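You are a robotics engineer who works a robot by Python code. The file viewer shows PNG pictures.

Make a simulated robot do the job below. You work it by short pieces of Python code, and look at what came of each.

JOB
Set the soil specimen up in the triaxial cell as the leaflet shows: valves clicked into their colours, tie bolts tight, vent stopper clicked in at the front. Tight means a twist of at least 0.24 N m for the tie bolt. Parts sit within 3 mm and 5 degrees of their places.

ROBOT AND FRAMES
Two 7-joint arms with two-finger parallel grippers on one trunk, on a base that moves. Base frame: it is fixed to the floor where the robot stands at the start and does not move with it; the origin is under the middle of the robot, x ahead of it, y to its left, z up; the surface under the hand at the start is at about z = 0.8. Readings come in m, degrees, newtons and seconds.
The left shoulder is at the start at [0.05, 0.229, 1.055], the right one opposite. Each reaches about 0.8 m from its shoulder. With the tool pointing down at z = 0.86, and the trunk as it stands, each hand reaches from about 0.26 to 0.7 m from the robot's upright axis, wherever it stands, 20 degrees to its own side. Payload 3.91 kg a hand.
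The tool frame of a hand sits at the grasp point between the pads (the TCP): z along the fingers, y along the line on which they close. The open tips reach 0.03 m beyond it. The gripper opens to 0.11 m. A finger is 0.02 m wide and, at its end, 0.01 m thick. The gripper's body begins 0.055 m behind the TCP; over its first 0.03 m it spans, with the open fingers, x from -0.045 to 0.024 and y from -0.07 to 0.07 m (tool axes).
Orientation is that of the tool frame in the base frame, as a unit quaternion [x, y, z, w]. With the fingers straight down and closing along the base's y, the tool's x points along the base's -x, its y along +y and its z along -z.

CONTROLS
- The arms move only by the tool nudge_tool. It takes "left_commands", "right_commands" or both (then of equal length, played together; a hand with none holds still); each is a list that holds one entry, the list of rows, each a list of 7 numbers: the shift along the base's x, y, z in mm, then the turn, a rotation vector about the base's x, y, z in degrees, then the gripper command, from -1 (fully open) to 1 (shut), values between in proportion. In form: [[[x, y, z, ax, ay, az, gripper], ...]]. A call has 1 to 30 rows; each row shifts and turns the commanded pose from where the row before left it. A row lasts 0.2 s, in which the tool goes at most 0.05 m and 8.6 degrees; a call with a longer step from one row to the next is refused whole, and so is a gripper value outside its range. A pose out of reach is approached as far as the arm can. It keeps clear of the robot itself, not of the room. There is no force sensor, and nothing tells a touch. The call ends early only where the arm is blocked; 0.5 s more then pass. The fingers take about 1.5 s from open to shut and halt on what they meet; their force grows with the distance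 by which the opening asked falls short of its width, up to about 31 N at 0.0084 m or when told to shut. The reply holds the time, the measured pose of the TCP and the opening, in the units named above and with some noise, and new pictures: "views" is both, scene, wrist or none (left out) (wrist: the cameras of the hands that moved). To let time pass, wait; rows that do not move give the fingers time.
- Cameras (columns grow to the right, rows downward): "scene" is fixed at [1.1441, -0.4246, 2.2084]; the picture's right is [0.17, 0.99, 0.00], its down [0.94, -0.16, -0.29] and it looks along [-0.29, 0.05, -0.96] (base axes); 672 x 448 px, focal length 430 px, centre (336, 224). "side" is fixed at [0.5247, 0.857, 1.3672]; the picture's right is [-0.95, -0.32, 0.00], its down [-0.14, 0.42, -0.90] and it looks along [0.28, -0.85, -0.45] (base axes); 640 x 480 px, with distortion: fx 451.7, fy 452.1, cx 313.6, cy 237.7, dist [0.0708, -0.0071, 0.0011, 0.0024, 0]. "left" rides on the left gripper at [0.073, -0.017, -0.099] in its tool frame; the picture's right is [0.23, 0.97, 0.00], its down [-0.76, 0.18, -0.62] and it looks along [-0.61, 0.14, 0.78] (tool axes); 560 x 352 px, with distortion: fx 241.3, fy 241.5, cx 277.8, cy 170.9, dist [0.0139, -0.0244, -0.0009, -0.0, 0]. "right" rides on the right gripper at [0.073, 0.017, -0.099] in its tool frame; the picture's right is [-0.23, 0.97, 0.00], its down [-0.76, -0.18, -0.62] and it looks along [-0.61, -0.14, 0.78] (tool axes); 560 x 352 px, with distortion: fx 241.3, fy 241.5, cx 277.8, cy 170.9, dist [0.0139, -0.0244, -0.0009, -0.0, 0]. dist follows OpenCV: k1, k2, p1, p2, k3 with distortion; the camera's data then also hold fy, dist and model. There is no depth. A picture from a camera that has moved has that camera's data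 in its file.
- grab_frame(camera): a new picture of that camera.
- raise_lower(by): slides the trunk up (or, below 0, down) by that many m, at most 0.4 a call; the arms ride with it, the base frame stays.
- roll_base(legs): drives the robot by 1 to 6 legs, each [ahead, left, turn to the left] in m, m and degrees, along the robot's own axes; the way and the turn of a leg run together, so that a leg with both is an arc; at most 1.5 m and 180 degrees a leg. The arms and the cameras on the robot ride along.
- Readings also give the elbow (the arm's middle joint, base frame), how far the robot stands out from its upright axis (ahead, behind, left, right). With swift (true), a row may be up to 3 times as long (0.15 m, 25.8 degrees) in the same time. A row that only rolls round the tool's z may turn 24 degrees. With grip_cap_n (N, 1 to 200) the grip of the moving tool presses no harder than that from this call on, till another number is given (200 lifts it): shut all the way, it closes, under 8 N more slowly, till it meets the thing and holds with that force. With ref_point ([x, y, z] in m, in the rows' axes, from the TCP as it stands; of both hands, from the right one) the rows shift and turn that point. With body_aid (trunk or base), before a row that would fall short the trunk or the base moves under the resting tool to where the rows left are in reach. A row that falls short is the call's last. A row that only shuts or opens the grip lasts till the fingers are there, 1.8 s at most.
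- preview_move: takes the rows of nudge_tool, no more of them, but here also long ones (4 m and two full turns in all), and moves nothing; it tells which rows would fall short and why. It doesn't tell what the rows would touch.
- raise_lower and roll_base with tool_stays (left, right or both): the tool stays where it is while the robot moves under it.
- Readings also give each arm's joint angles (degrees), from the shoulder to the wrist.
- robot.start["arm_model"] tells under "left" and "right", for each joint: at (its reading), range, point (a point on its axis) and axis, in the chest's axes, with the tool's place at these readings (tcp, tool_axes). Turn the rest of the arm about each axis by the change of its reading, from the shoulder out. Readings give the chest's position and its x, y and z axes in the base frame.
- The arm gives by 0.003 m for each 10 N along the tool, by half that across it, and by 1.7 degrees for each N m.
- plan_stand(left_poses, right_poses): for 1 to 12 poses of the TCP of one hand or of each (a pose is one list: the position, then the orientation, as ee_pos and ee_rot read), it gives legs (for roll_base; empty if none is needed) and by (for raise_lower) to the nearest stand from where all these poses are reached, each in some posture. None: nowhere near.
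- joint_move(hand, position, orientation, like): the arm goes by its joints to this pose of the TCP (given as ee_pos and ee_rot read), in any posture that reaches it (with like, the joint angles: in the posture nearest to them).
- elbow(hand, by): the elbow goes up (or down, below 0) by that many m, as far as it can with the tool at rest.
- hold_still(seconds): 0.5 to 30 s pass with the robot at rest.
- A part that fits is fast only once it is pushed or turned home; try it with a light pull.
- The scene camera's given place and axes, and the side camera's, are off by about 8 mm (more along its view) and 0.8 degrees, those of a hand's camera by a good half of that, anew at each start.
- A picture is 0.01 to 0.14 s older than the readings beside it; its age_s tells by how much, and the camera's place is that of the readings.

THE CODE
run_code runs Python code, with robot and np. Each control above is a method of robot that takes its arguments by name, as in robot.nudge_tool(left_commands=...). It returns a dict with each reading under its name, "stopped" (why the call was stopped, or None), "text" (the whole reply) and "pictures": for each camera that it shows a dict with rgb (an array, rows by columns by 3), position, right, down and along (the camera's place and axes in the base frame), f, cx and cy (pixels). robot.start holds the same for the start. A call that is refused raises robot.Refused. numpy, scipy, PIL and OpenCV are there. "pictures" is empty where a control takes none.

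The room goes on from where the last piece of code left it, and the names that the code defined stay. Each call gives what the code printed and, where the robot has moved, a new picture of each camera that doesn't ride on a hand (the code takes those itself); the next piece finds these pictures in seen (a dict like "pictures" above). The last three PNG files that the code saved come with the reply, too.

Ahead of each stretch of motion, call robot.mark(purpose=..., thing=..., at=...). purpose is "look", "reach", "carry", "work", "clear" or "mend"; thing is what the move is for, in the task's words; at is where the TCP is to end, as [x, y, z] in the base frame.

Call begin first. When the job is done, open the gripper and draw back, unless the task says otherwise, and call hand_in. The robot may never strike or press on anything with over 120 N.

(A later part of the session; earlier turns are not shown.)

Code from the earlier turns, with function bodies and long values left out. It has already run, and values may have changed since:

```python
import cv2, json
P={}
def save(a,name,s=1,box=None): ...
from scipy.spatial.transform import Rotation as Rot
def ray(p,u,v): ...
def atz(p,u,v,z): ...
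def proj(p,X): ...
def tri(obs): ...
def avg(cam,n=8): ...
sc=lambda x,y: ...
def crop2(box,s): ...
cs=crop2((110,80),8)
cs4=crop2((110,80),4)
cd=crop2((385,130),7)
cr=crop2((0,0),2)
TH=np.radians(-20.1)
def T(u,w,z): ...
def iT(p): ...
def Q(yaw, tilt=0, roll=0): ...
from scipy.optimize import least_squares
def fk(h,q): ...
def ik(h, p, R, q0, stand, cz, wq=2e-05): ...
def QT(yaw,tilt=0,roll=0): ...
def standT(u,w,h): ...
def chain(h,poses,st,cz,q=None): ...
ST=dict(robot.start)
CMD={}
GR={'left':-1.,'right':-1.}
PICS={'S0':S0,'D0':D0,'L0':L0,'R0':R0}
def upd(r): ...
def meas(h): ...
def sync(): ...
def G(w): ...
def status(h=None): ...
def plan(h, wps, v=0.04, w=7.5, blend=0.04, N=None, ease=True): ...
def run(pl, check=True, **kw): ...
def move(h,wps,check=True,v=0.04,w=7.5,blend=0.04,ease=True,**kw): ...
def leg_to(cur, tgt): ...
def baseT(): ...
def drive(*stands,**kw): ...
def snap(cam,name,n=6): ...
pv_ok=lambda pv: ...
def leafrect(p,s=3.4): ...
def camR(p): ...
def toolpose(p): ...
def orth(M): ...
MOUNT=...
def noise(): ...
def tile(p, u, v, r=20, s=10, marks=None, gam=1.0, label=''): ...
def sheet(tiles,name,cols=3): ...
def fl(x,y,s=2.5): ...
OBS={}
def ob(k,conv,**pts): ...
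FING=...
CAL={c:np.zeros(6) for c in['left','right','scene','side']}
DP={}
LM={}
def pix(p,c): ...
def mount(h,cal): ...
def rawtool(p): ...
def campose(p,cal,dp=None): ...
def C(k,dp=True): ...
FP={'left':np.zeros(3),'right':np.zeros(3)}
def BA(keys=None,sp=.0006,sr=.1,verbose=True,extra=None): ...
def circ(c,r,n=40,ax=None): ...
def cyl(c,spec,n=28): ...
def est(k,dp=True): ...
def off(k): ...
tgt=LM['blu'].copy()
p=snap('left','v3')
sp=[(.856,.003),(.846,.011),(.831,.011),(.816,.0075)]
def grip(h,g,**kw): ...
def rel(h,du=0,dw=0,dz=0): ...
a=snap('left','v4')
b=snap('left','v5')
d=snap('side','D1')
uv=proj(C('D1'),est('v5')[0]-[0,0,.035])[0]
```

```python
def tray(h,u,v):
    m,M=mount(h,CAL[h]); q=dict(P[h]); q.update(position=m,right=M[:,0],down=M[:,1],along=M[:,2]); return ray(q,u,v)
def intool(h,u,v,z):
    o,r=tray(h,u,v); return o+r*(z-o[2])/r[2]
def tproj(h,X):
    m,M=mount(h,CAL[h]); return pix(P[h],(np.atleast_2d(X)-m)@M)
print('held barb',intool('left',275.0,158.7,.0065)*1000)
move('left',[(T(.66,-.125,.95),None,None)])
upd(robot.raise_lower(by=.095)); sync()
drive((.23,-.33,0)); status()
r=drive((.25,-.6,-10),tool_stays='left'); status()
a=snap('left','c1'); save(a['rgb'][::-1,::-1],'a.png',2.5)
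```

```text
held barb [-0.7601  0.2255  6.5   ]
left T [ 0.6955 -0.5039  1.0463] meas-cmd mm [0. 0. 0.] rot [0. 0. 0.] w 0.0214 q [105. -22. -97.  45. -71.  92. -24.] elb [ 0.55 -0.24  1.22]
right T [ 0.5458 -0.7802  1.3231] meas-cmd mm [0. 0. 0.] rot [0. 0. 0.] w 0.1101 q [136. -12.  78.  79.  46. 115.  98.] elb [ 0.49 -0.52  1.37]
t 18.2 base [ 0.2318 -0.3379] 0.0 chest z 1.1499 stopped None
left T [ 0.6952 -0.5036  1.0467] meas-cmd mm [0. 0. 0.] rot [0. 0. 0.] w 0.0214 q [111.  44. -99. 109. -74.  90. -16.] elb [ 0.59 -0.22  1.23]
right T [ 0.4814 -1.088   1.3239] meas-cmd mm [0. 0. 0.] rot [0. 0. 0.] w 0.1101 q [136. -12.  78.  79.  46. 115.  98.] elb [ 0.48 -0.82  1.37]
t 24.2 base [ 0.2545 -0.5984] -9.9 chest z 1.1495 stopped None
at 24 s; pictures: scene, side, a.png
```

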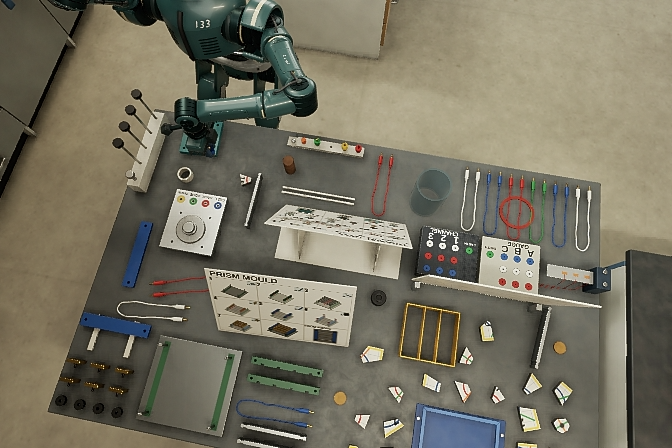

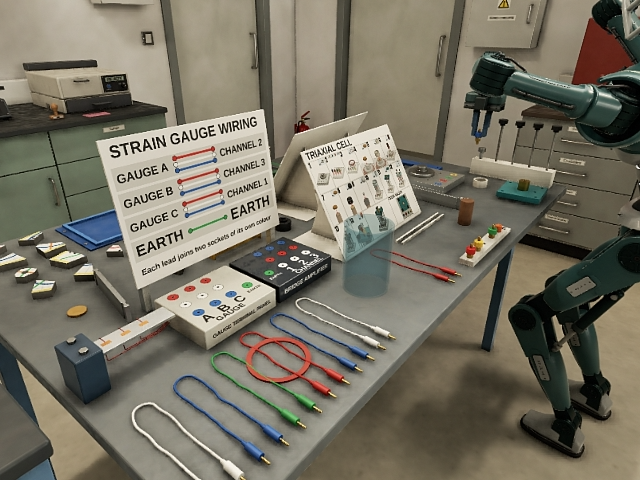

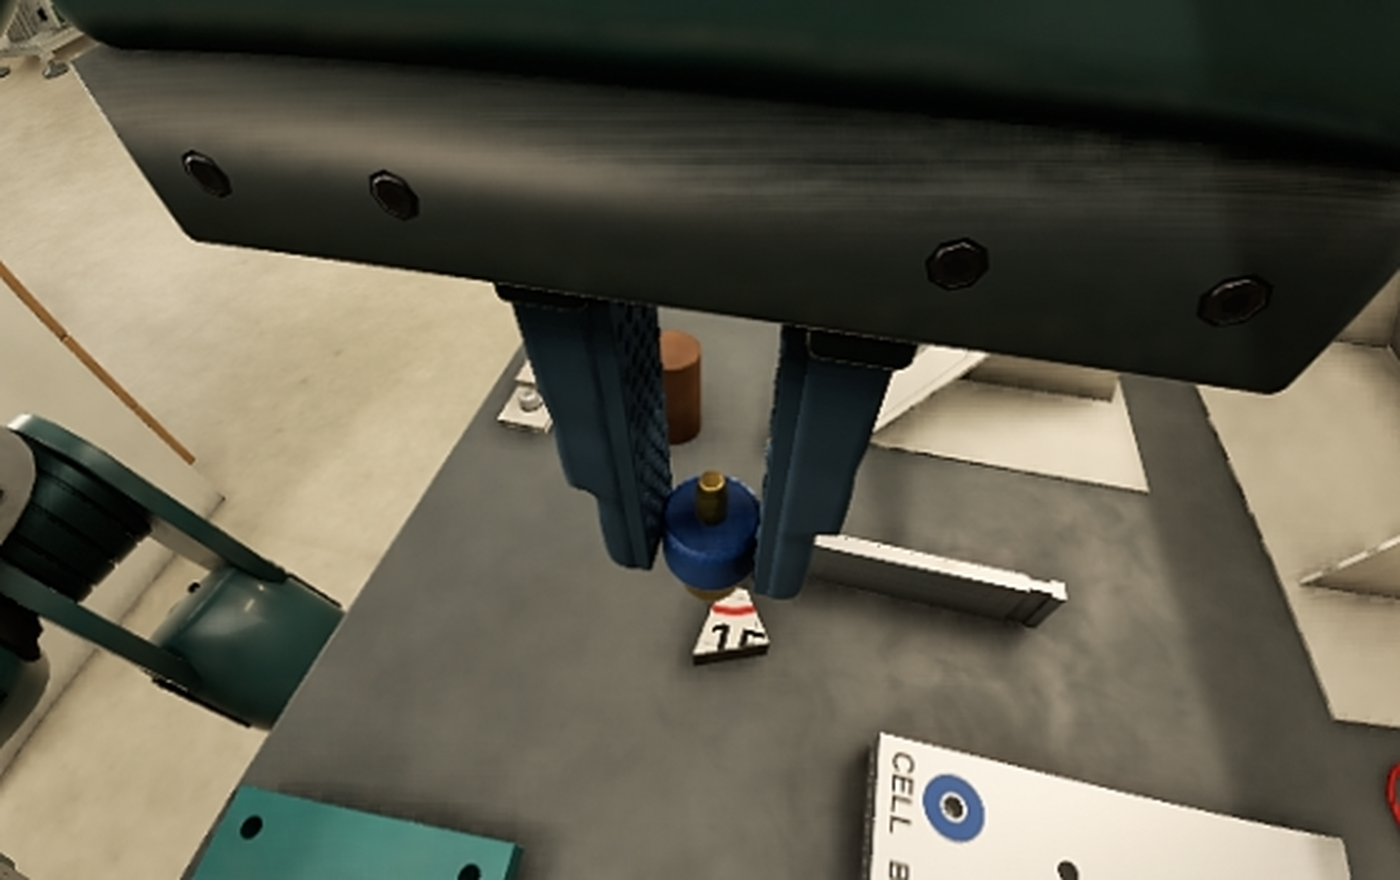

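```python
from scipy.ndimage import map_coordinates, gaussian_filter1d
def backz(p,uv,z):
    K=np.array([[p['f'],0,p['cx']],[0,p.get('fy',p['f']),p['cy']],[0,0,1.]])
    n=cv2.undistortPoints(np.array(uv,float).reshape(-1,1,2),K,np.array(p.get('dist',np.zeros(5)),float))[:,0]
    r=np.c_[n,np.ones(len(n))]@np.array([p['right'],p['down'],p['along']]); o=np.array(p['position'])
    return o+r*((z-o[2])/r[:,2])[:,None]
def fitcirc(p,c,r,sw=.002,arc=(0,360),fixr=False,it=3,n=72,pol=0,ret=False):
    # arc in table-frame degrees; pol +1: brighter outside, -1: brighter inside
    c=np.array(c,float); img=p['rgb'].astype(float); t=np.radians(np.linspace(arc[0],arc[1],n,endpoint=False))+TH; d=np.c_[np.cos(t),np.sin(t),0*t]
    for _ in range(it):
        s=np.linspace(-sw,sw,41); X=c+d[:,None,:]*(r+s)[None,:,None]; uv=proj(p,X.reshape(-1,3)).reshape(n,41,2)
        pr=np.stack([map_coordinates(img[...,k],[uv[...,1],uv[...,0]],order=3,mode='nearest') for k in range(3)],-1)
        gr=gaussian_filter1d(pr,1.5,axis=1,order=1); g=np.linalg.norm(gr,axis=-1)
        if pol: g=g*(np.sign(gr.sum(-1))==pol)
        j=g[:,2:-2].argmax(1)+2; i=np.arange(n); den=g[i,j-1]-2*g[i,j]+g[i,j+1]; dj=np.clip(np.where(den<0,.5*(g[i,j-1]-g[i,j+1])/np.minimum(den,-1e-9),0),-1,1)
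        ok=(uv[:,20,0]>1)&(uv[:,20,1]>1)&(uv[:,20,0]<img.shape[1]-2)&(uv[:,20,1]<img.shape[0]-2)&(j>2)&(j<38)
        E=(c+d*(r+s[j]+dj*(s[1]-s[0]))[:,None])[ok]
        f=lambda x:np.linalg.norm(E[:,:2]-x[:2],axis=1)-(r if fixr else x[2])
        so=least_squares(f,[c[0],c[1],r],loss='cauchy',f_scale=.00015,x_scale=1e-3); c[:2]=so.x[:2]; r=r if fixr else so.x[2]; sw=max(sw*.6,.0008)
    q=(round(float(np.median(abs(so.fun)))*1000,2),int((abs(so.fun)<.0003).sum()))
    return (c,r,q,E) if ret else (c,r,q)
def obc(k,name,c,r,**kw):
    p=C(k); c,r,q=fitcirc(p,c,r,**kw); OBS.setdefault(k,{})[name]=tuple(proj(p,c)[0]); print(k,name,iT(c),'r %.2f'%(r*1000),q); return c
ob('c1',fl,pNL=(251,827),pFL=(469,874),hNL=(1067,870),ball=(529,400),spec=(678,350))
c=atz(C('c1'),*fl(953,807),.831); obc('c1','sB',c,.014); print(fitcirc(C('c1'),c,.0042))
HELD=np.array([-.0005,.0002,0])
def above(c,z,R): 
    t=np.array(c)-R.apply(HELD); t[2]=z; return t
robot.mark(purpose='carry',thing='blue valve',at=list(above(c,.876,QT(90))))
move('left',[(above(c,.95,QT(90)),QT(90),None),(above(c,.907,QT(90)),None,None,.025)]); status('left')
a=snap('left','c2'); save(a['rgb'][::-1,::-1],'a.png',2.5); print(iT(off('c2')))
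```

```text
c1 sB [ 0.8103 -0.505   0.831 ] r 13.23 (0.07, 64)
(array([ 0.5874, -0.7527,  0.831 ]), np.float64(0.0040781819044402945), (0.06, 71))
left T [ 0.8092 -0.506   0.9056] meas-cmd mm [-1.2 -0.5 -1.4] rot [ 0.09 -0.07 -0.26] w 0.0214 q [  94.   34. -106.   82.  -84.   77.  -34.] elb [ 0.63 -0.27  1.16]
t 26.1 base [ 0.2544 -0.5984] -9.9 chest z 1.1467 stopped None
[-0.0002 -0.0015 -0.0004]
at 26 s; pictures: scene, side, a.png
```

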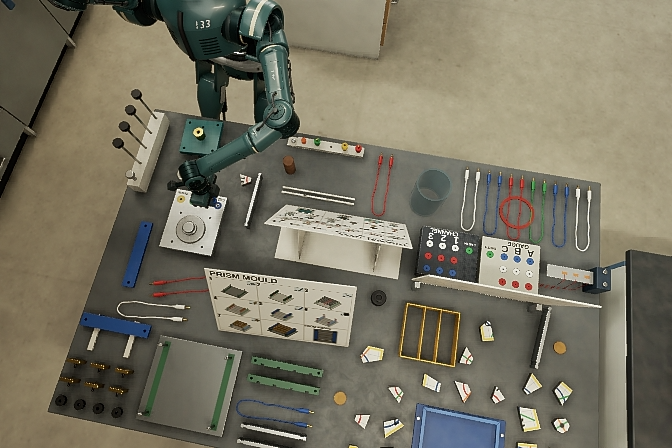

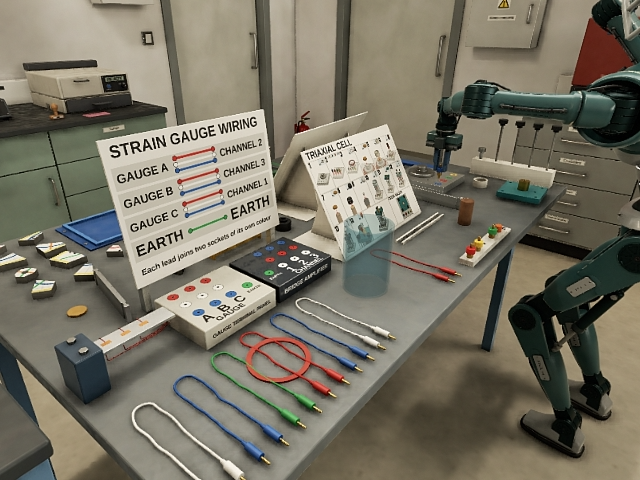

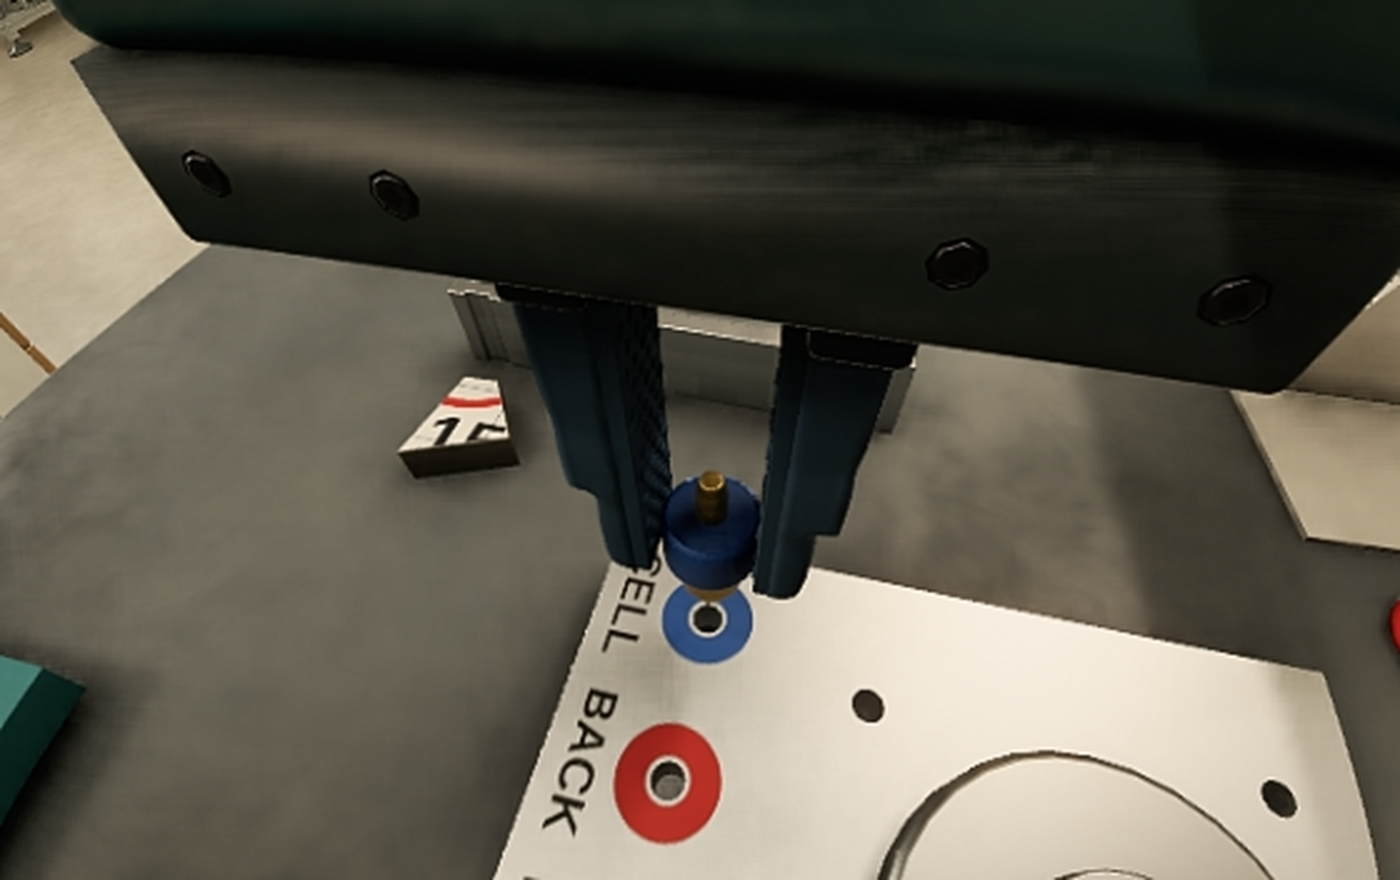

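```python
for k in PICS: PICS[k].setdefault('stand',0 if k in('L0','R0','S0','D0','D1') else 2 if k in('c1','c2') else 1)
STAND=2; SO={}
_snap=snap
def snap(cam,name,n=6):
    p=_snap(cam,name,n); p['stand']=STAND; p['raw_cmd']=CMD.get(cam)
    if cam in MOUNT and STAND in SO: DP[name]=standdp(p,SO[STAND],np.zeros(6))
    return p
def standdp(p,so,dp):
    if '_tcam' not in p: t,R=toolpose(p); p['_tcam']=(t,R.as_matrix())
    b=p['st']['robot x, y, heading']; d=p['_tcam'][0]-[b[0],b[1],0]
    return dp+np.array([so[0]-so[2]*d[1],so[1]+so[2]*d[0],0,0,0,so[2]])
def BA(keys=None,sp=.0004,sr=.06,verbose=True,extra=None,show=None):
    keys=keys or list(OBS); cnt={}
    for k in keys:
        for n in OBS[k]: cnt.setdefault(n,[]).append(k)
    names=[n for n,v in cnt.items() if len(v)>1]; ni={n:i for i,n in enumerate(names)}
    cams=list(CAL); hk=[k for k in keys if PICS[k]['cam'] in MOUNT]; sts=sorted({PICS[k]['stand'] for k in hk})
    X0=np.array([tri([(C(k),*OBS[k][n]) for k in cnt[n]])[0] for n in names])
    x0=np.r_[np.concatenate([CAL[c] for c in cams]),FP['left'],FP['right'],np.zeros(6*len(hk)),np.concatenate([SO.get(s,np.zeros(3)) for s in sts]),X0.ravel()]
    o1=30;o3=o1+6*len(hk);o2=o3+3*len(sts)
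    idx={k:[n for n in OBS[k] if n in ni] for k in keys}; uv={k:np.array([OBS[k][n] for n in idx[k]]) for k in keys}
    def dpk(x,k):
        j=hk.index(k); i=sts.index(PICS[k]['stand']); return standdp(PICS[k],x[o3+3*i:o3+3*i+3],x[o1+6*j:o1+6*j+6])
    def res_k(x,k):
        p=PICS[k]; c=cams.index(p['cam']); t,R=campose(p,x[6*c:6*c+6],dpk(x,k) if k in hk else None)
        return pix(p,(x[o2:].reshape(-1,3)[[ni[n] for n in idx[k]]]-t)@R)-uv[k]
    def res_f(x,h):
        j=['left','right'].index(h); fp=x[24+3*j:27+3*j]; F=np.array(FING[h]); Pt=np.c_[F[:,1]*(.01+fp[0]),F[:,2]*(F[:,0]/2+fp[1]),np.full(len(F),.03+fp[2])]
        m,M=mount(h,x[6*j:6*j+6]); return pix(P[h],(Pt-m)@M)-F[:,3:]
    pw=np.r_[np.concatenate([np.r_[[.003*s]*3,[np.radians(.35*s)]*3] for s in(1.3,1.3,2,2)]),[.0007,.001,.0005]*2,np.concatenate([np.r_[[sp]*3,[np.radians(sr)]*3]*PICS[k].get('ps',1) for k in hk]),[.003,.003,np.radians(.2)]*len(sts)]
    blocks=[(lambda x:x[:o2]/pw,None)]
    for j,h in enumerate(['left','right']): blocks.append((lambda x,h=h:res_f(x,h).ravel()/.4,list(range(6*j,6*j+6))+list(range(24+3*j,27+3*j))))
    for k in keys:
        if not idx[k]: continue
        c=cams.index(PICS[k]['cam']); cols=list(range(6*c,6*c+6))+[o2+3*ni[n]+a for n in idx[k] for a in range(3)]
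        if k in hk: j=hk.index(k); i=sts.index(PICS[k]['stand']); cols+=list(range(o1+6*j,o1+6*j+6))+list(range(o3+3*i,o3+3*i+3))
        blocks.append((lambda x,k=k:res_k(x,k).ravel()/.35,cols))
    if extra: blocks.append((lambda x:np.array(extra({n:x[o2+3*i:o2+3*i+3] for n,i in ni.items()})),list(range(o2,len(x0)))))
    x=x0.copy()
    for itn in range(7):
        Js=[];rs=[]
        for fn,cols in blocks:
            r=fn(x); J=np.zeros((len(r),len(x)))
            if cols is None: J[np.arange(o2),np.arange(o2)]=1/pw
            else:
                for c in cols: y=x.copy(); y[c]+=1e-6; J[:,c]=(fn(y)-r)/1e-6
                w=1/np.sqrt(1+(r/2.5)**2)**.5; J*=w[:,None]; r=r*w
            Js.append(J);rs.append(r)
        J=np.vstack(Js);r=np.concatenate(rs); H=J.T@J+np.eye(len(x))*1e-2; x=x-np.linalg.solve(H,J.T@r)
    for i,c in enumerate(cams): CAL[c]=x[6*i:6*i+6]
    FP['left']=x[24:27];FP['right']=x[27:30]
    for i,s in enumerate(sts): SO[s]=x[o3+3*i:o3+3*i+3]
    for k,p in PICS.items():
        if k in hk: DP[k]=dpk(x,k)
        elif p['cam'] in MOUNT and p['stand'] in SO: DP[k]=standdp(p,SO[p['stand']],np.zeros(6))
    for n,i in ni.items(): LM[n]=x[o2+3*i:o2+3*i+3]
    sd=np.sqrt(np.diag(np.linalg.inv(H)))
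    if verbose:
        print('chi2 %.0f dof %d'%(r@r,len(r)-len(x)))
        for i,c in enumerate(cams[:2]): print(c,(CAL[c][:3]*1000).round(2),np.degrees(CAL[c][3:]).round(2),'sd',(sd[6*i:6*i+3]*1000).round(2),np.degrees(sd[6*i+3:6*i+6]).round(2),'FP',(FP[c]*1000).round(2))
    for k in keys:
        if not idx[k]: continue
        e=res_k(x,k); bad=[(idx[k][i],e[i].round(1).tolist()) for i in range(len(e)) if np.linalg.norm(e[i])>1.1]
        j=hk.index(k) if k in hk else None
        if bad or (show and k in show): print(k,'rms %.2f'%np.sqrt((e**2).mean()),((iT(x[o1+6*j:o1+6*j+3])*1000).round(1),np.degrees(x[o1+6*j+3:o1+6*j+6]).round(2)) if k in hk else '',bad)
def obh(k,name,xy,z,r,**kw): return obc(k,name,atz(C(k),*fl(*xy),z),r,**kw)
obh('c2','sB',(707,620),.831,.0132,arc=(150,390)); obh('c2','sR',(668,782),.831,.0132); obh('c2','hNL',(868,705),.831,.004); obh('c2','hFL',(1279,799),.831,.004)
obh('c1','pNL',(251,827),.828,.004)
ob('c2',fl,shA=(398,451),shB=(414,476),leafB=(1307,539),bFL=(1322,673)); ob('c1',fl,shA=(693,657),leafB=(1148,491),bFL=(1343,839))
del OBS['c2']['shB']
BA(show=['c1','c2']); print({s:(iT([*v[:2],0])*1000).round(1)[:2].tolist()+[round(np.degrees(v[2]),2)] for s,v in SO.items()})
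for n in ['sB','sR','sG','sY','hNL','hFL','ped','red','yel','grn']: print(n,iT(LM[n]))
t,R=est('c2'); print('socket in tool',R.inv().apply(LM['sB']-t)*1000,'barb',intool('left',275.0,158.7,.0065)*1000,iT(R.apply([0,0,1])))
print(fitcirc(C('c2'),LM['sR'],.0042,sw=.0008))
```

```text
c2 sB [ 0.8094 -0.5059  0.831 ] r 13.25 (0.05, 72)
c2 sR [ 0.8088 -0.5492  0.831 ] r 13.30 (0.05, 72)
c2 hNL [ 0.8565 -0.5204  0.831 ] r 4.21 (0.04, 72)
c2 hFL [ 0.9587 -0.5216  0.831 ] r 4.27 (0.06, 72)
c1 pNL [ 0.5088 -0.584   0.828 ] r 4.57 (0.07, 70)
chi2 598 dof 181
left [-3.35  2.38  5.44] [-0.14 -0.01  0.35] sd [0.46 0.31 0.74] [0.1  0.12 0.09] FP [-0.3   1.14  0.23]
right [-3.3  -1.02  4.07] [-0.06 -0.28 -0.58] sd [0.59 0.36 0.84] [0.09 0.11 0.09] FP [-0.44  0.77 -0.28]
R0 rms 0.40 (array([ 0.4, -0. ,  0.4]), array([-0.01, -0.07, -0.05])) [('yel', [1.3, 0.8])]
c1 rms 4.57 (array([-0.7, -0.2, -0.5]), array([ 0.03, -0.09, -0.1 ])) [('spec', [1.3, -0.0]), ('leafB', [-19.3, 0.4])]
c2 rms 9.47 (array([0.6, 0.2, 0.7]), array([-0.02,  0.13,  0.09])) [('leafB', [35.4, -0.4])]
{0: [0.9, -0.4, np.float64(0.11)], 1: [1.8, 0.5, np.float64(-0.01)], 2: [-2.0, 0.0, np.float64(0.06)]}
sB [ 0.8076 -0.5043  0.8294]
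sR [ 0.807  -0.5482  0.8292]
sG [ 0.8071 -0.5927  0.8291]
sY [ 0.8061 -0.6366  0.8295]
hNL [ 0.8552 -0.5188  0.8297]
hFL [ 0.9587 -0.5201  0.8296]
ped [ 0.9067 -0.5709  0.8596]
red [ 0.518  -0.0607  0.8551]
yel [ 0.5174 -0.1107  0.8553]
grn [ 0.5156 -0.2106  0.8538]
socket in tool [-2.0511  0.9789 77.861 ] barb [-0.7576  0.1418  6.5   ] [-0.0018 -0.0011 -1.    ]
(array([ 0.5695, -0.7923,  0.8292]), np.float64(0.004417542436063924), (0.03, 72))
at 26 s; pictures: none, as the robot has not moved
```

```python
del OBS['c2']['leafB']
BA(show=['c1','c2']); print({s:(iT([*v[:2],0])*1000).round(1)[:2].tolist()+[round(np.degrees(v[2]),2)] for s,v in SO.items()})
for n in ['sB','sR','sG','sY','hNL','hFL','ped','red','yel','grn']: print(n,iT(LM[n]))
t,R=est('c2'); print('socket in tool',R.inv().apply(LM['sB']-t)*1000,'barb',intool('left',275.0,158.7,.0065)*1000,iT(R.apply([0,0,1])))
def tcam(k):
    p=PICS[k];m,M=mount(p['cam'],CAL[p['cam']]); q=dict(p); q.update(position=m,right=M[:,0],down=M[:,1],along=M[:,2]); return q
for z,r in [(.0075,.003),(.0175,.011),(.031,.011),(.0456,.007)]: print(z,fitcirc(tcam('c2'),[-.0005,0,z],r,sw=.001,arc=(-20,60) if z>.02 else (0,360),fixr=z>.02))
sheet([tile(PICS['c2'],275,130,r=45,s=10,marks=np.vstack([tproj('left',cyl([-.0005,.0002],[(.0065,.003),(.017,.011),(.0315,.011),(.0456,.007),(.0556,.004),(.0775,.004)]))]))],'a.png')
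```

```text
chi2 180 dof 180
left [-3.27  2.72  5.35] [-0.02 -0.02  0.39] sd [0.46 0.31 0.74] [0.1  0.12 0.09] FP [-0.3   1.15  0.23]
right [-3.21 -0.88  3.96] [-0.02 -0.29 -0.55] sd [0.59 0.36 0.84] [0.09 0.11 0.09] FP [-0.43  0.83 -0.28]
R0 rms 0.40 (array([ 0.4, -0. ,  0.3]), array([-0.02, -0.06, -0.04])) [('yel', [1.3, 0.8])]
c1 rms 0.46 (array([-0.4, -0.2, -0.2]), array([ 0.02,  0.06, -0.03])) [('spec', [1.3, -0.0])]
c2 rms 0.18 (array([0.3, 0.2, 0.4]), array([-0.01, -0.05,  0.02])) []
{0: [1.0, -0.3, np.float64(0.12)], 1: [1.8, 0.3, np.float64(0.01)], 2: [-2.1, 0.3, np.float64(0.04)]}
sB [ 0.8076 -0.5044  0.83  ]
sR [ 0.807  -0.5483  0.8299]
sG [ 0.807  -0.5928  0.8297]
sY [ 0.8061 -0.6367  0.8301]
hNL [ 0.855  -0.519   0.8304]
hFL [ 0.9585 -0.5203  0.8301]
ped [ 0.9066 -0.5711  0.8602]
red [ 0.5182 -0.0611  0.8553]
yel [ 0.5176 -0.1111  0.8556]
grn [ 0.5157 -0.2108  0.8542]
socket in tool [-1.7191  0.8327 77.0363] barb [-0.7583  0.2213  6.5   ] [ 0.0012  0.     -1.    ]
0.0075 (array([-0.0004,  0.0006,  0.0075]), np.float64(0.0034926248817244046), (0.37, 30))
0.0175 (array([-0.0004, -0.0004,  0.0175]), np.float64(0.010230678500679111), (0.17, 50))
0.031 (array([ 0.0003, -0.0002,  0.031 ]), 0.011, (0.05, 72))
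0.0456 (array([ 0.0003, -0.0009,  0.0456]), 0.007, (0.18, 40))
at 26 s; pictures: a.png
```

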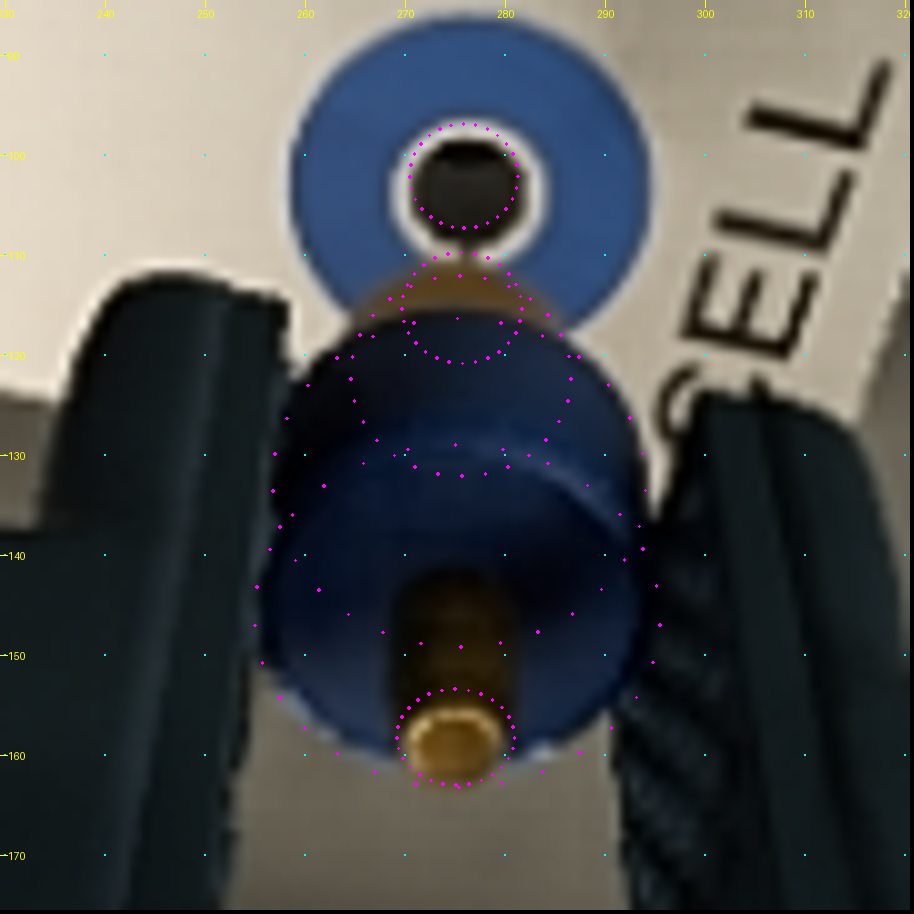

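```python
def now(h):
    p=robot.grab_frame(camera=h)['pictures'][h]; p['cam']=h; return toolpose(p)
def lag(h,tag=''):
    t,R=now(h); e=iT(t-CMD[h][0])*1000; print(tag,'z %.4f'%t[2],'lag',e.round(2),'rot',iT((R*CMD[h][1].inv()).as_rotvec(degrees=True)).round(2),'w',ST[h+'_gripper_width']); return e
HELD=np.array([-.0006,.00005,0]); t,R=est('c2')
goal=LM['sB']-R.apply(HELD+[0,0,.0456])-off('c2')
lag('left')
move('left',[(goal+[0,0,.013],None,None)],v=.008); lag('left')
a=snap('left','c3'); c,r,q=fitcirc(C('c3'),LM['sR'],.0133); t,R=est('c3'); print(R.inv().apply(c+LM['sB']-LM['sR']-t)*1000,q)
c,r,q=fitcirc(C('c3'),LM['sB'],.0133,arc=(190,350),fixr=True);print(R.inv().apply(c-t)*1000,q)
```

```text
z 0.9066 lag [-0.23 -1.53 -0.41] rot [-0.   -0.02 -0.16] w 0.0214
 z 0.8865 lag [-0.51 -1.02 -2.07] rot [ 0.01 -0.1  -0.21] w 0.0214
[-0.552   0.5174 56.5239] (0.03, 72)
[-0.0311  0.6286 56.5235] (0.04, 72)
at 27 s; pictures: scene, side
```

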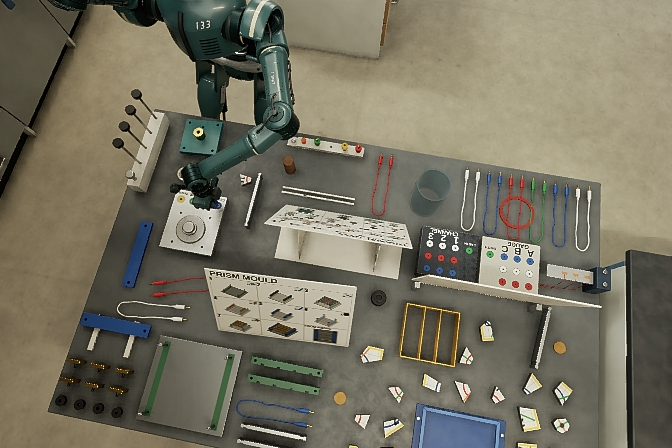

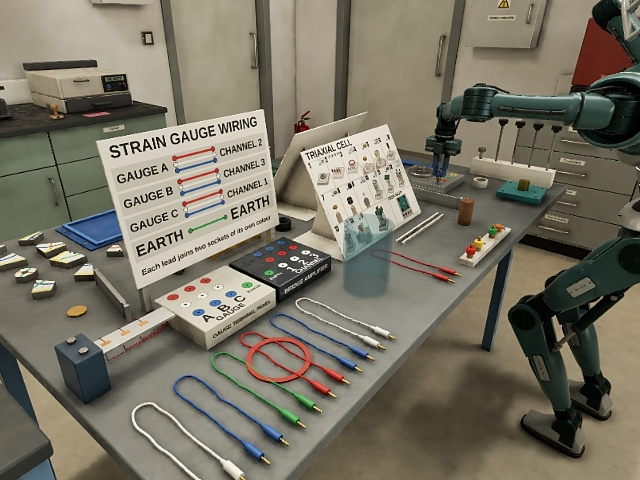

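```python
RAD={'sB':.0133,'sR':.0133,'sG':.0133,'sY':.0133,'hNL':.0042,'hFL':.0042,'hNR':.0042,'hFR':.0042}
def locate(k,feats,add=True,sp=.001,sr=.08,pr=True):
    p=PICS[k]; O={}
    for f in feats:
        n,kw=(f,{}) if isinstance(f,str) else f
        uv=proj(C(k),LM[n])[0]
        if not(3<uv[0]<556 and 3<uv[1]<200): continue
        c,r,q=fitcirc(C(k),LM[n],RAD[n],sw=kw.get('sw',.002),arc=kw.get('arc',(0,360)),fixr='arc' in kw)
        if q[1]>=35 and abs(r-RAD[n])<.0006: O[n]=tuple(proj(C(k),c)[0])
        else: print('  skip',n,q,round(r*1000,2))
    d0=standdp(p,SO.get(p['stand'],np.zeros(3)),np.zeros(6)); X=np.array([LM[n] for n in O]); uv=np.array(list(O.values()))
    def f(x):
        t,R=campose(p,CAL[p['cam']],d0+x); return np.r_[(pix(p,(X-t)@R)-uv).ravel()/.2,x[:3]/sp,x[3:]/np.radians(sr)]
    s=least_squares(f,np.zeros(6),x_scale=1e-3); DP[k]=d0+s.x
    if add: OBS.setdefault(k,{}).update(O)
    if pr: print(k,list(O),'dp',(iT(s.x[:3])*1000).round(2),'res',(s.fun[:-6]*.2).round(2))
    return est(k)
t,R=locate('c3',['sR',('sB',dict(arc=(190,350))),'hNL','hFL']); print(R.inv().apply(LM['sB']-t)*1000)
```

```text
c3 ['sR', 'sB', 'hNL', 'hFL'] dp [ 1.17 -0.36  1.2 ] res [ 0.05 -0.21 -0.14  0.06  0.02  0.29  0.01 -0.11]
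[-0.6558  0.6629 57.7252]
at 27 s; pictures: none, as the robot has not moved
```

```python
robot.mark(purpose='work',thing='blue valve',at=list(LM['sB']+[0,0,.0456]))
def chk(k,tgt,feats,h='left',hold=None):
    snap(h,k,3); t,R=locate(k,feats,add=False,pr=False); v=R.inv().apply(LM[tgt]-t)*1000
    print(k,'target in tool',v.round(2),'true-cmd',(iT(t-CMD[h][0])*1000).round(2),'w',ST[h+'_gripper_width']); return v
print('true-cmd',iT(off('c3'))*1000)
move('left',[(rel('left',-.6,0,-1),None,None,.002),(rel('left',-.6,0,-7),None,None,.003)],blend=0,ease=False)
v=chk('c4','sB',['sR','hNL','hFL'])
if v[2]<52:
    move('left',[(rel('left',0,0,-9),None,None,.003)],ease=False)
    v=chk('c5','sB',['sR','hNL','hFL'])
sheet([tile(PICS[k],275,130,r=45,s=6) for k in ['c3','c4','c5'] if k in PICS],'a.png')
```

```text
true-cmd [-1.4723 -0.6426 -0.8718]
c4 target in tool [-0.25 -0.23 52.79] true-cmd [-1.83 -0.33  1.19] w 0.0214
at 28 s; pictures: scene, side, a.png
```

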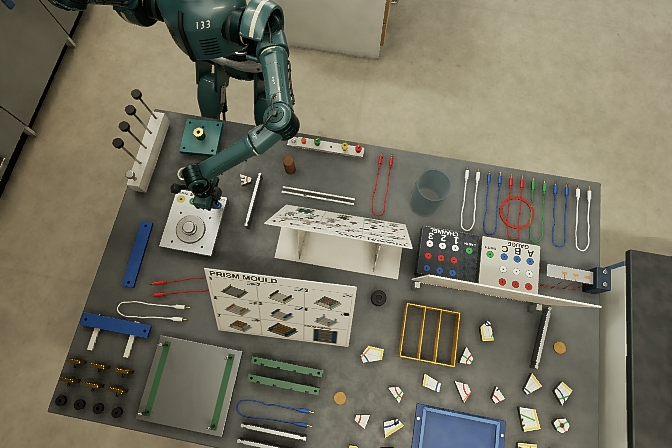

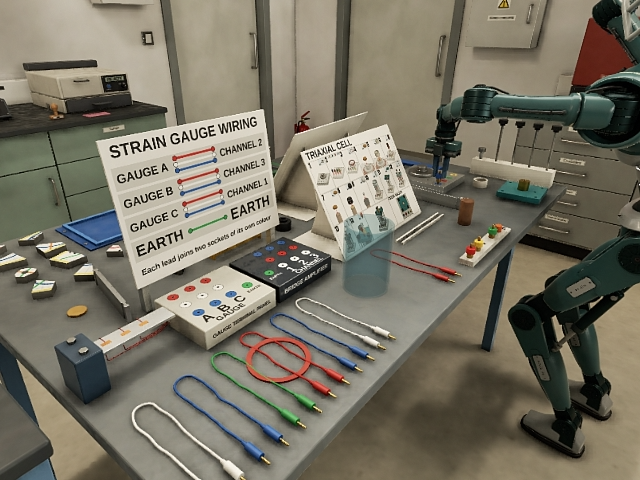

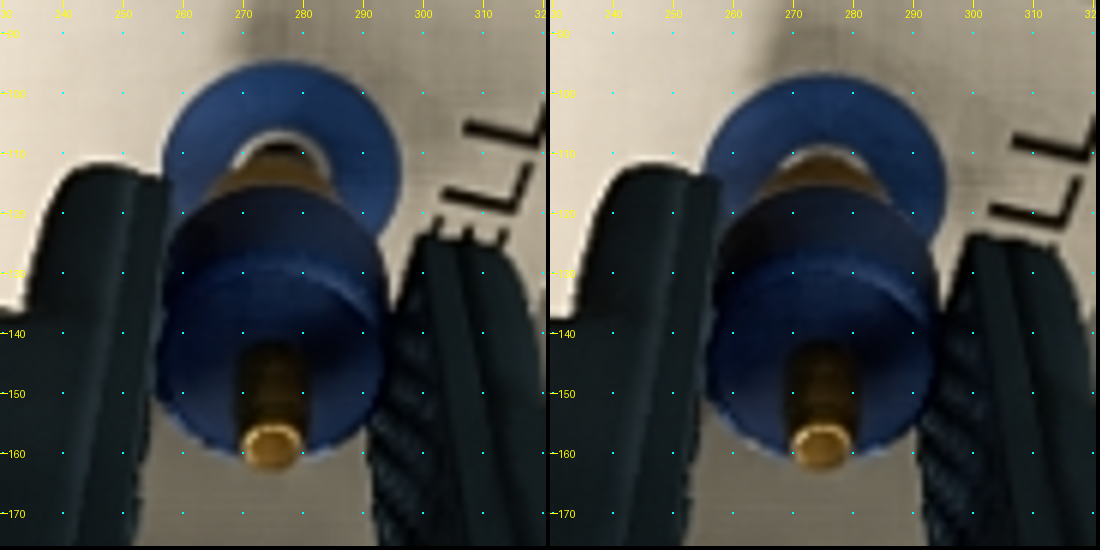

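```python
move('left',[(rel('left',0,0,-5),None,None,.002)],ease=False)
v=chk('c5','sB',['sR','hNL','hFL']); status('left')
sheet([tile(PICS[k],275,130,r=45,s=6) for k in ['c4','c5'] if k in PICS],'a.png')
```

```text
c5 target in tool [-0.26 -0.24 50.23] true-cmd [-1.87 -0.29  3.64] w 0.0214
left T [ 0.8076 -0.5055  0.8789] meas-cmd mm [-1.4 -1.1  2.3] rot [ 0.09 -0.07 -0.26] w 0.0214 q [  92.   33. -107.   80.  -86.   74.  -34.] elb [ 0.63 -0.28  1.15]
t 28.9 base [ 0.2544 -0.5984] -9.9 chest z 1.147 stopped None
at 29 s; pictures: scene, side, a.png
```

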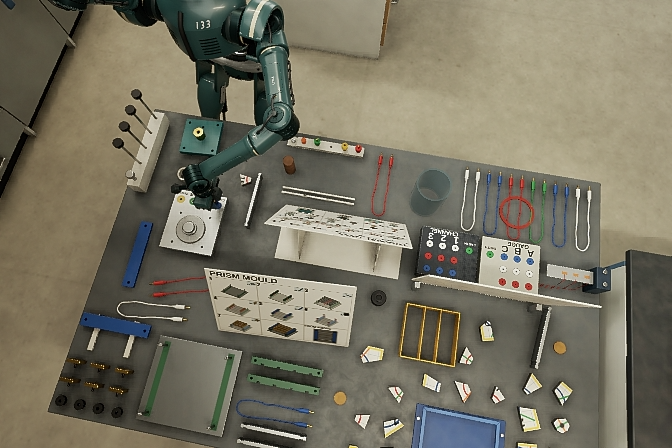

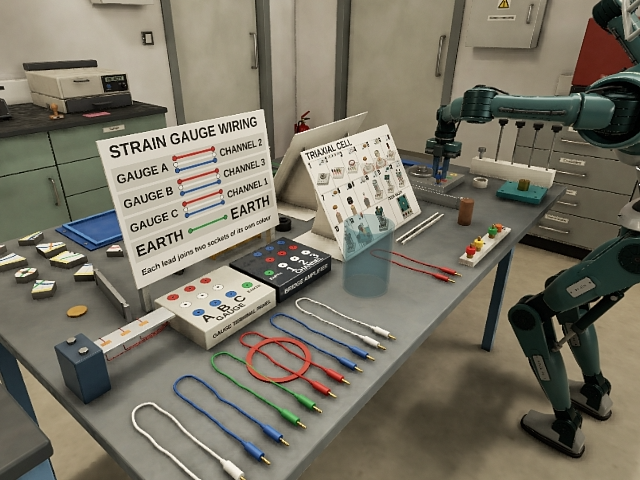

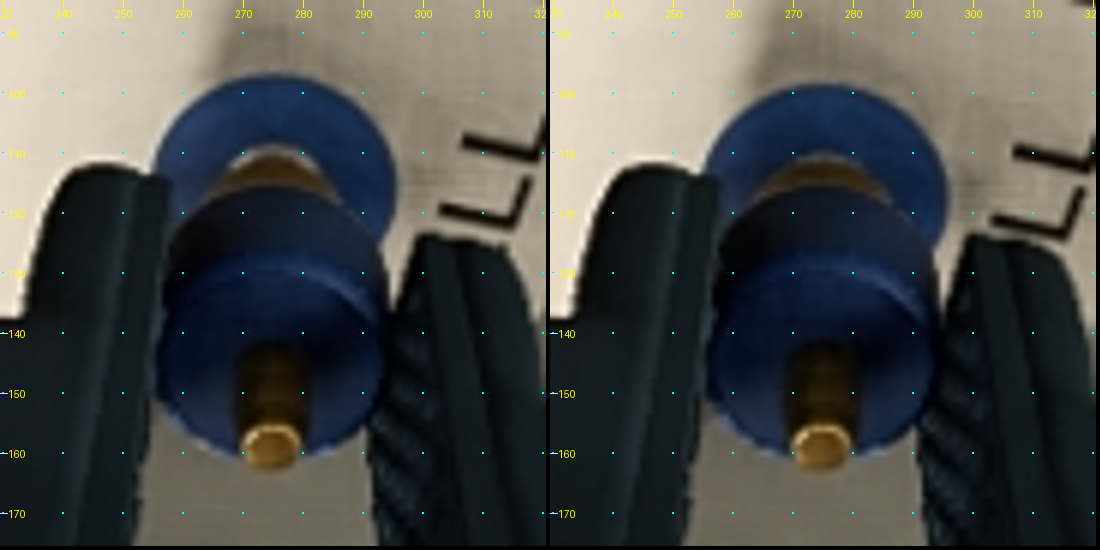

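```python
move('left',[(rel('left',0,0,-7),None,None,.0025)],ease=False)
v=chk('c6','sB',['sR','hNL','hFL'])
sheet([tile(PICS[k],275,130,r=45,s=6) for k in ['c5','c6'] if k in PICS],'a.png')
```

```text
c6 target in tool [-0.2  -0.23 45.34] true-cmd [-1.87 -0.19  5.74] w 0.0214
at 30 s; pictures: scene, side, a.png
```

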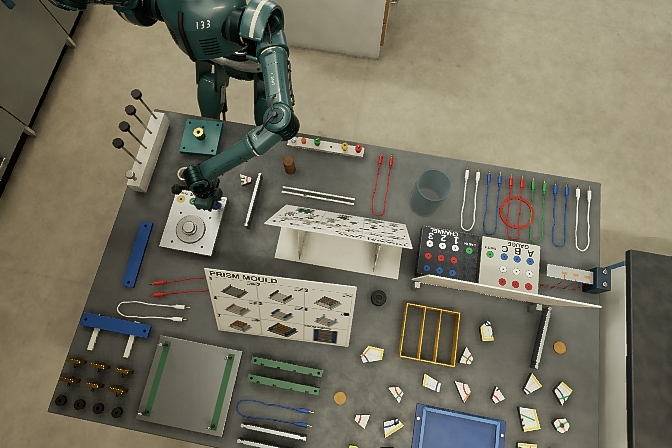

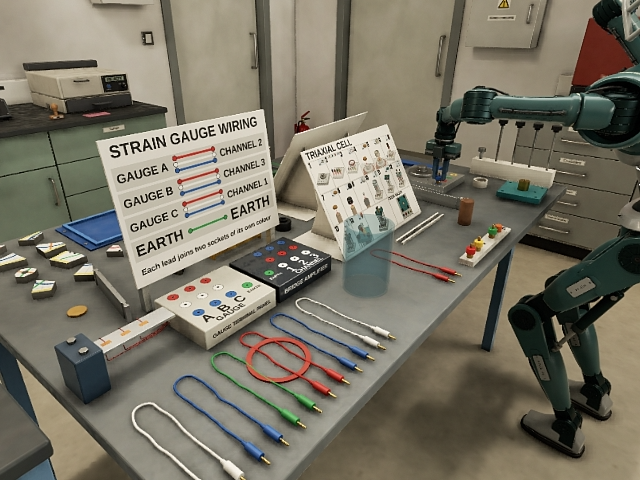

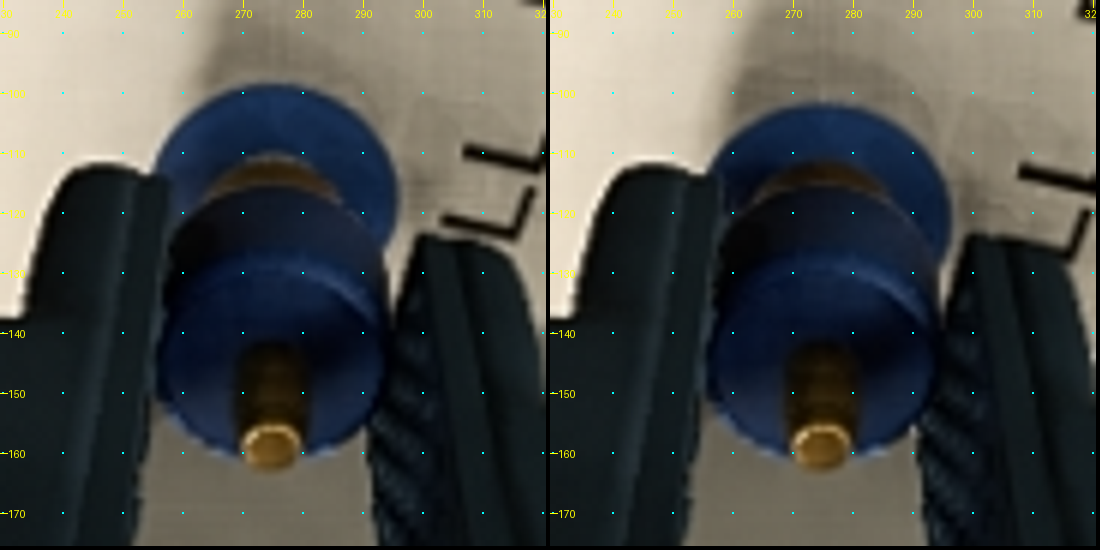

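```python
move('left',[(rel('left',0,0,-3),None,None,.003)],ease=False)
v=chk('c7','sB',['sR','hNL','hFL'])
lagz=(est('c7')[0]-CMD['left'][0])[2]*1000+.9
move('left',[(rel('left',0,0,lagz+2),None,None,.005)],ease=False)
v=chk('c8','sB',['sR','hNL','hFL'])
```

```text
c7 target in tool [-0.3  -0.24 44.78] true-cmd [-1.88 -0.29  8.18] w 0.0214
c8 target in tool [-0.3  -0.26 44.83] true-cmd [-1.69 -0.21 -2.85] w 0.0214
at 31 s; pictures: scene, side
```

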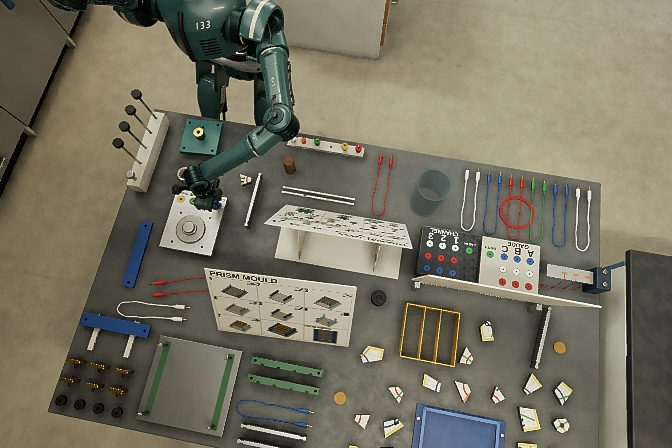

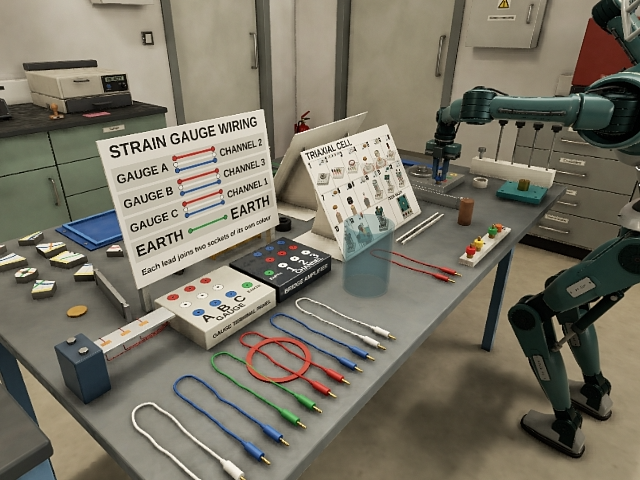

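```python
OFF=T(-1.6,-.4,-.7)/1000   # true minus commanded at this stand
robot.mark(purpose='clear',thing='blue valve',at=list(rel('left',dz=50)))
move('left',[(rel('left',dz=-2),None,G(.036))]); 
def fetch(n,name,via=None):
    g=LM[n].copy(); g[2]=.8617; g=g-OFF
    robot.mark(purpose='reach',thing=name,at=list(g))
    up=CMD['left'][0].copy(); up[2]=.93
    move('left',[(up,None,None,.025),(T(.70,-.40,.96),None,None,.048),(g+T(.02,-.03,.085),None,None,.048),(g+[0,0,.05],None,None,.03),(g,None,None,.018)],v=.048)
    status('left'); p=snap('left','g'+n)
    sheet([tile(p,275,140,r=45,s=8,marks=tproj('left',cyl([-.0005,.0002],[(.0065,.003),(.017,.011),(.0315,.011),(.0456,.007)])))],'a.png')
grip('left',G(.036))
fetch('red','red valve')
```

```text
width 0.0363 None
left T [ 0.5184 -0.0605  0.861 ] meas-cmd mm [-1.4  0.2 -1.4] rot [ 0.   0.  -0.1] w 0.0363 q [ 105.  127. -114.  111. -103.   82.  -93.] elb [ 0.23 -0.09  1.1 ]
t 36.6 base [ 0.2544 -0.5984] -9.9 chest z 1.1484 stopped None
at 37 s; pictures: scene, side, a.png
```

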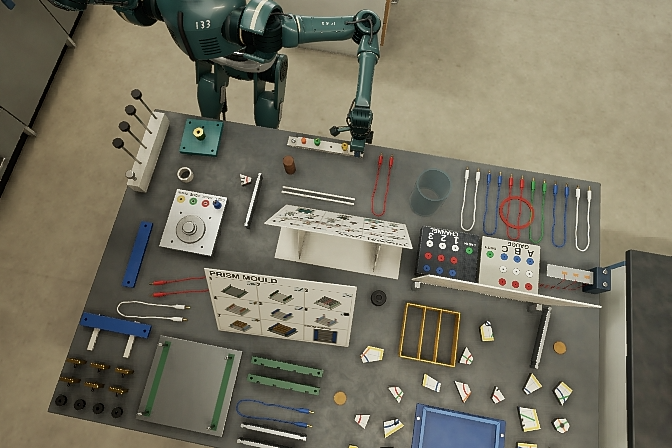

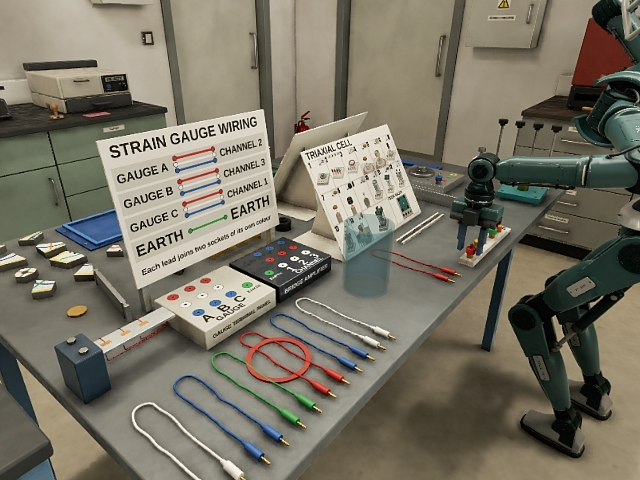

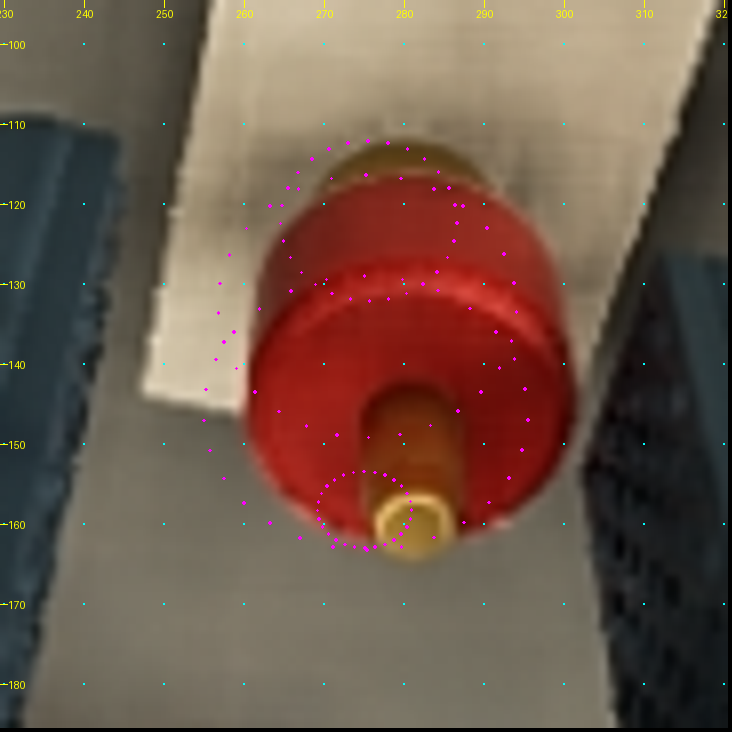

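```python
ob('gred',None,red=(281.2,160.0),rackF=(247.2,143.8))
d=intool('left',281.2,160.0,.0065)-intool('left',275.0,158.7,.0065); print(d*1000)
def heldx(k):
    c,r,q=fitcirc(tcam(k),[.0003,-.0002,.031],.011,sw=.0015,arc=(-20,60),fixr=True); print('held',c*1000,q); return c[0]-.00055
def carry(n,s,name,feats):
    grip('left',1.)
    g=LM[s]+[0,0,.0448]-OFF-QT(90).apply([-.0003,-.0002,0])
    robot.mark(purpose='carry',thing=name,at=list(g))
    move('left',[(rel('left',dz=25),None,None,.015),(rel('left',0,0,60),None,None,.035),(rel('left',20,-30,95),None,None,.048),(T(.70,-.40,.97),None,None,.048),(g+[0,0,.075],None,None,.04),(g+[0,0,.016],None,None,.02)])
    v=chk('s'+n,s,feats); x=heldx('s'+n); status('left')
    sheet([tile(PICS['s'+n],275,130,r=45,s=8),tile(PICS['c3'],275,130,r=45,s=8)],'a.png'); return v,x
move('left',[(CMD['left'][0]+QT(90).apply(d),None,None)])
v,x=carry('red','sR','red valve',['sG',('sR',dict(arc=(190,350))),'hNL','hFL'])
```

```text
[-0.0996  3.2738 -0.    ]
width 0.0216 None
sred target in tool [-0.73  0.31 61.44] true-cmd [-0.93 -0.88 -0.06] w 0.0216
held [ 0.6232 -0.2905 31.    ] (0.05, 71)
left T [ 0.8082 -0.5499  0.8896] meas-cmd mm [-0.2 -1.8 -1.8] rot [ 0.03 -0.16 -0.1 ] w 0.0216 q [  91.   27. -105.   77.  -86.   76.  -31.] elb [ 0.65 -0.31  1.15]
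t 42.4 base [ 0.2544 -0.5984] -9.9 chest z 1.1493 stopped None
at 42 s; pictures: scene, side, a.png
```

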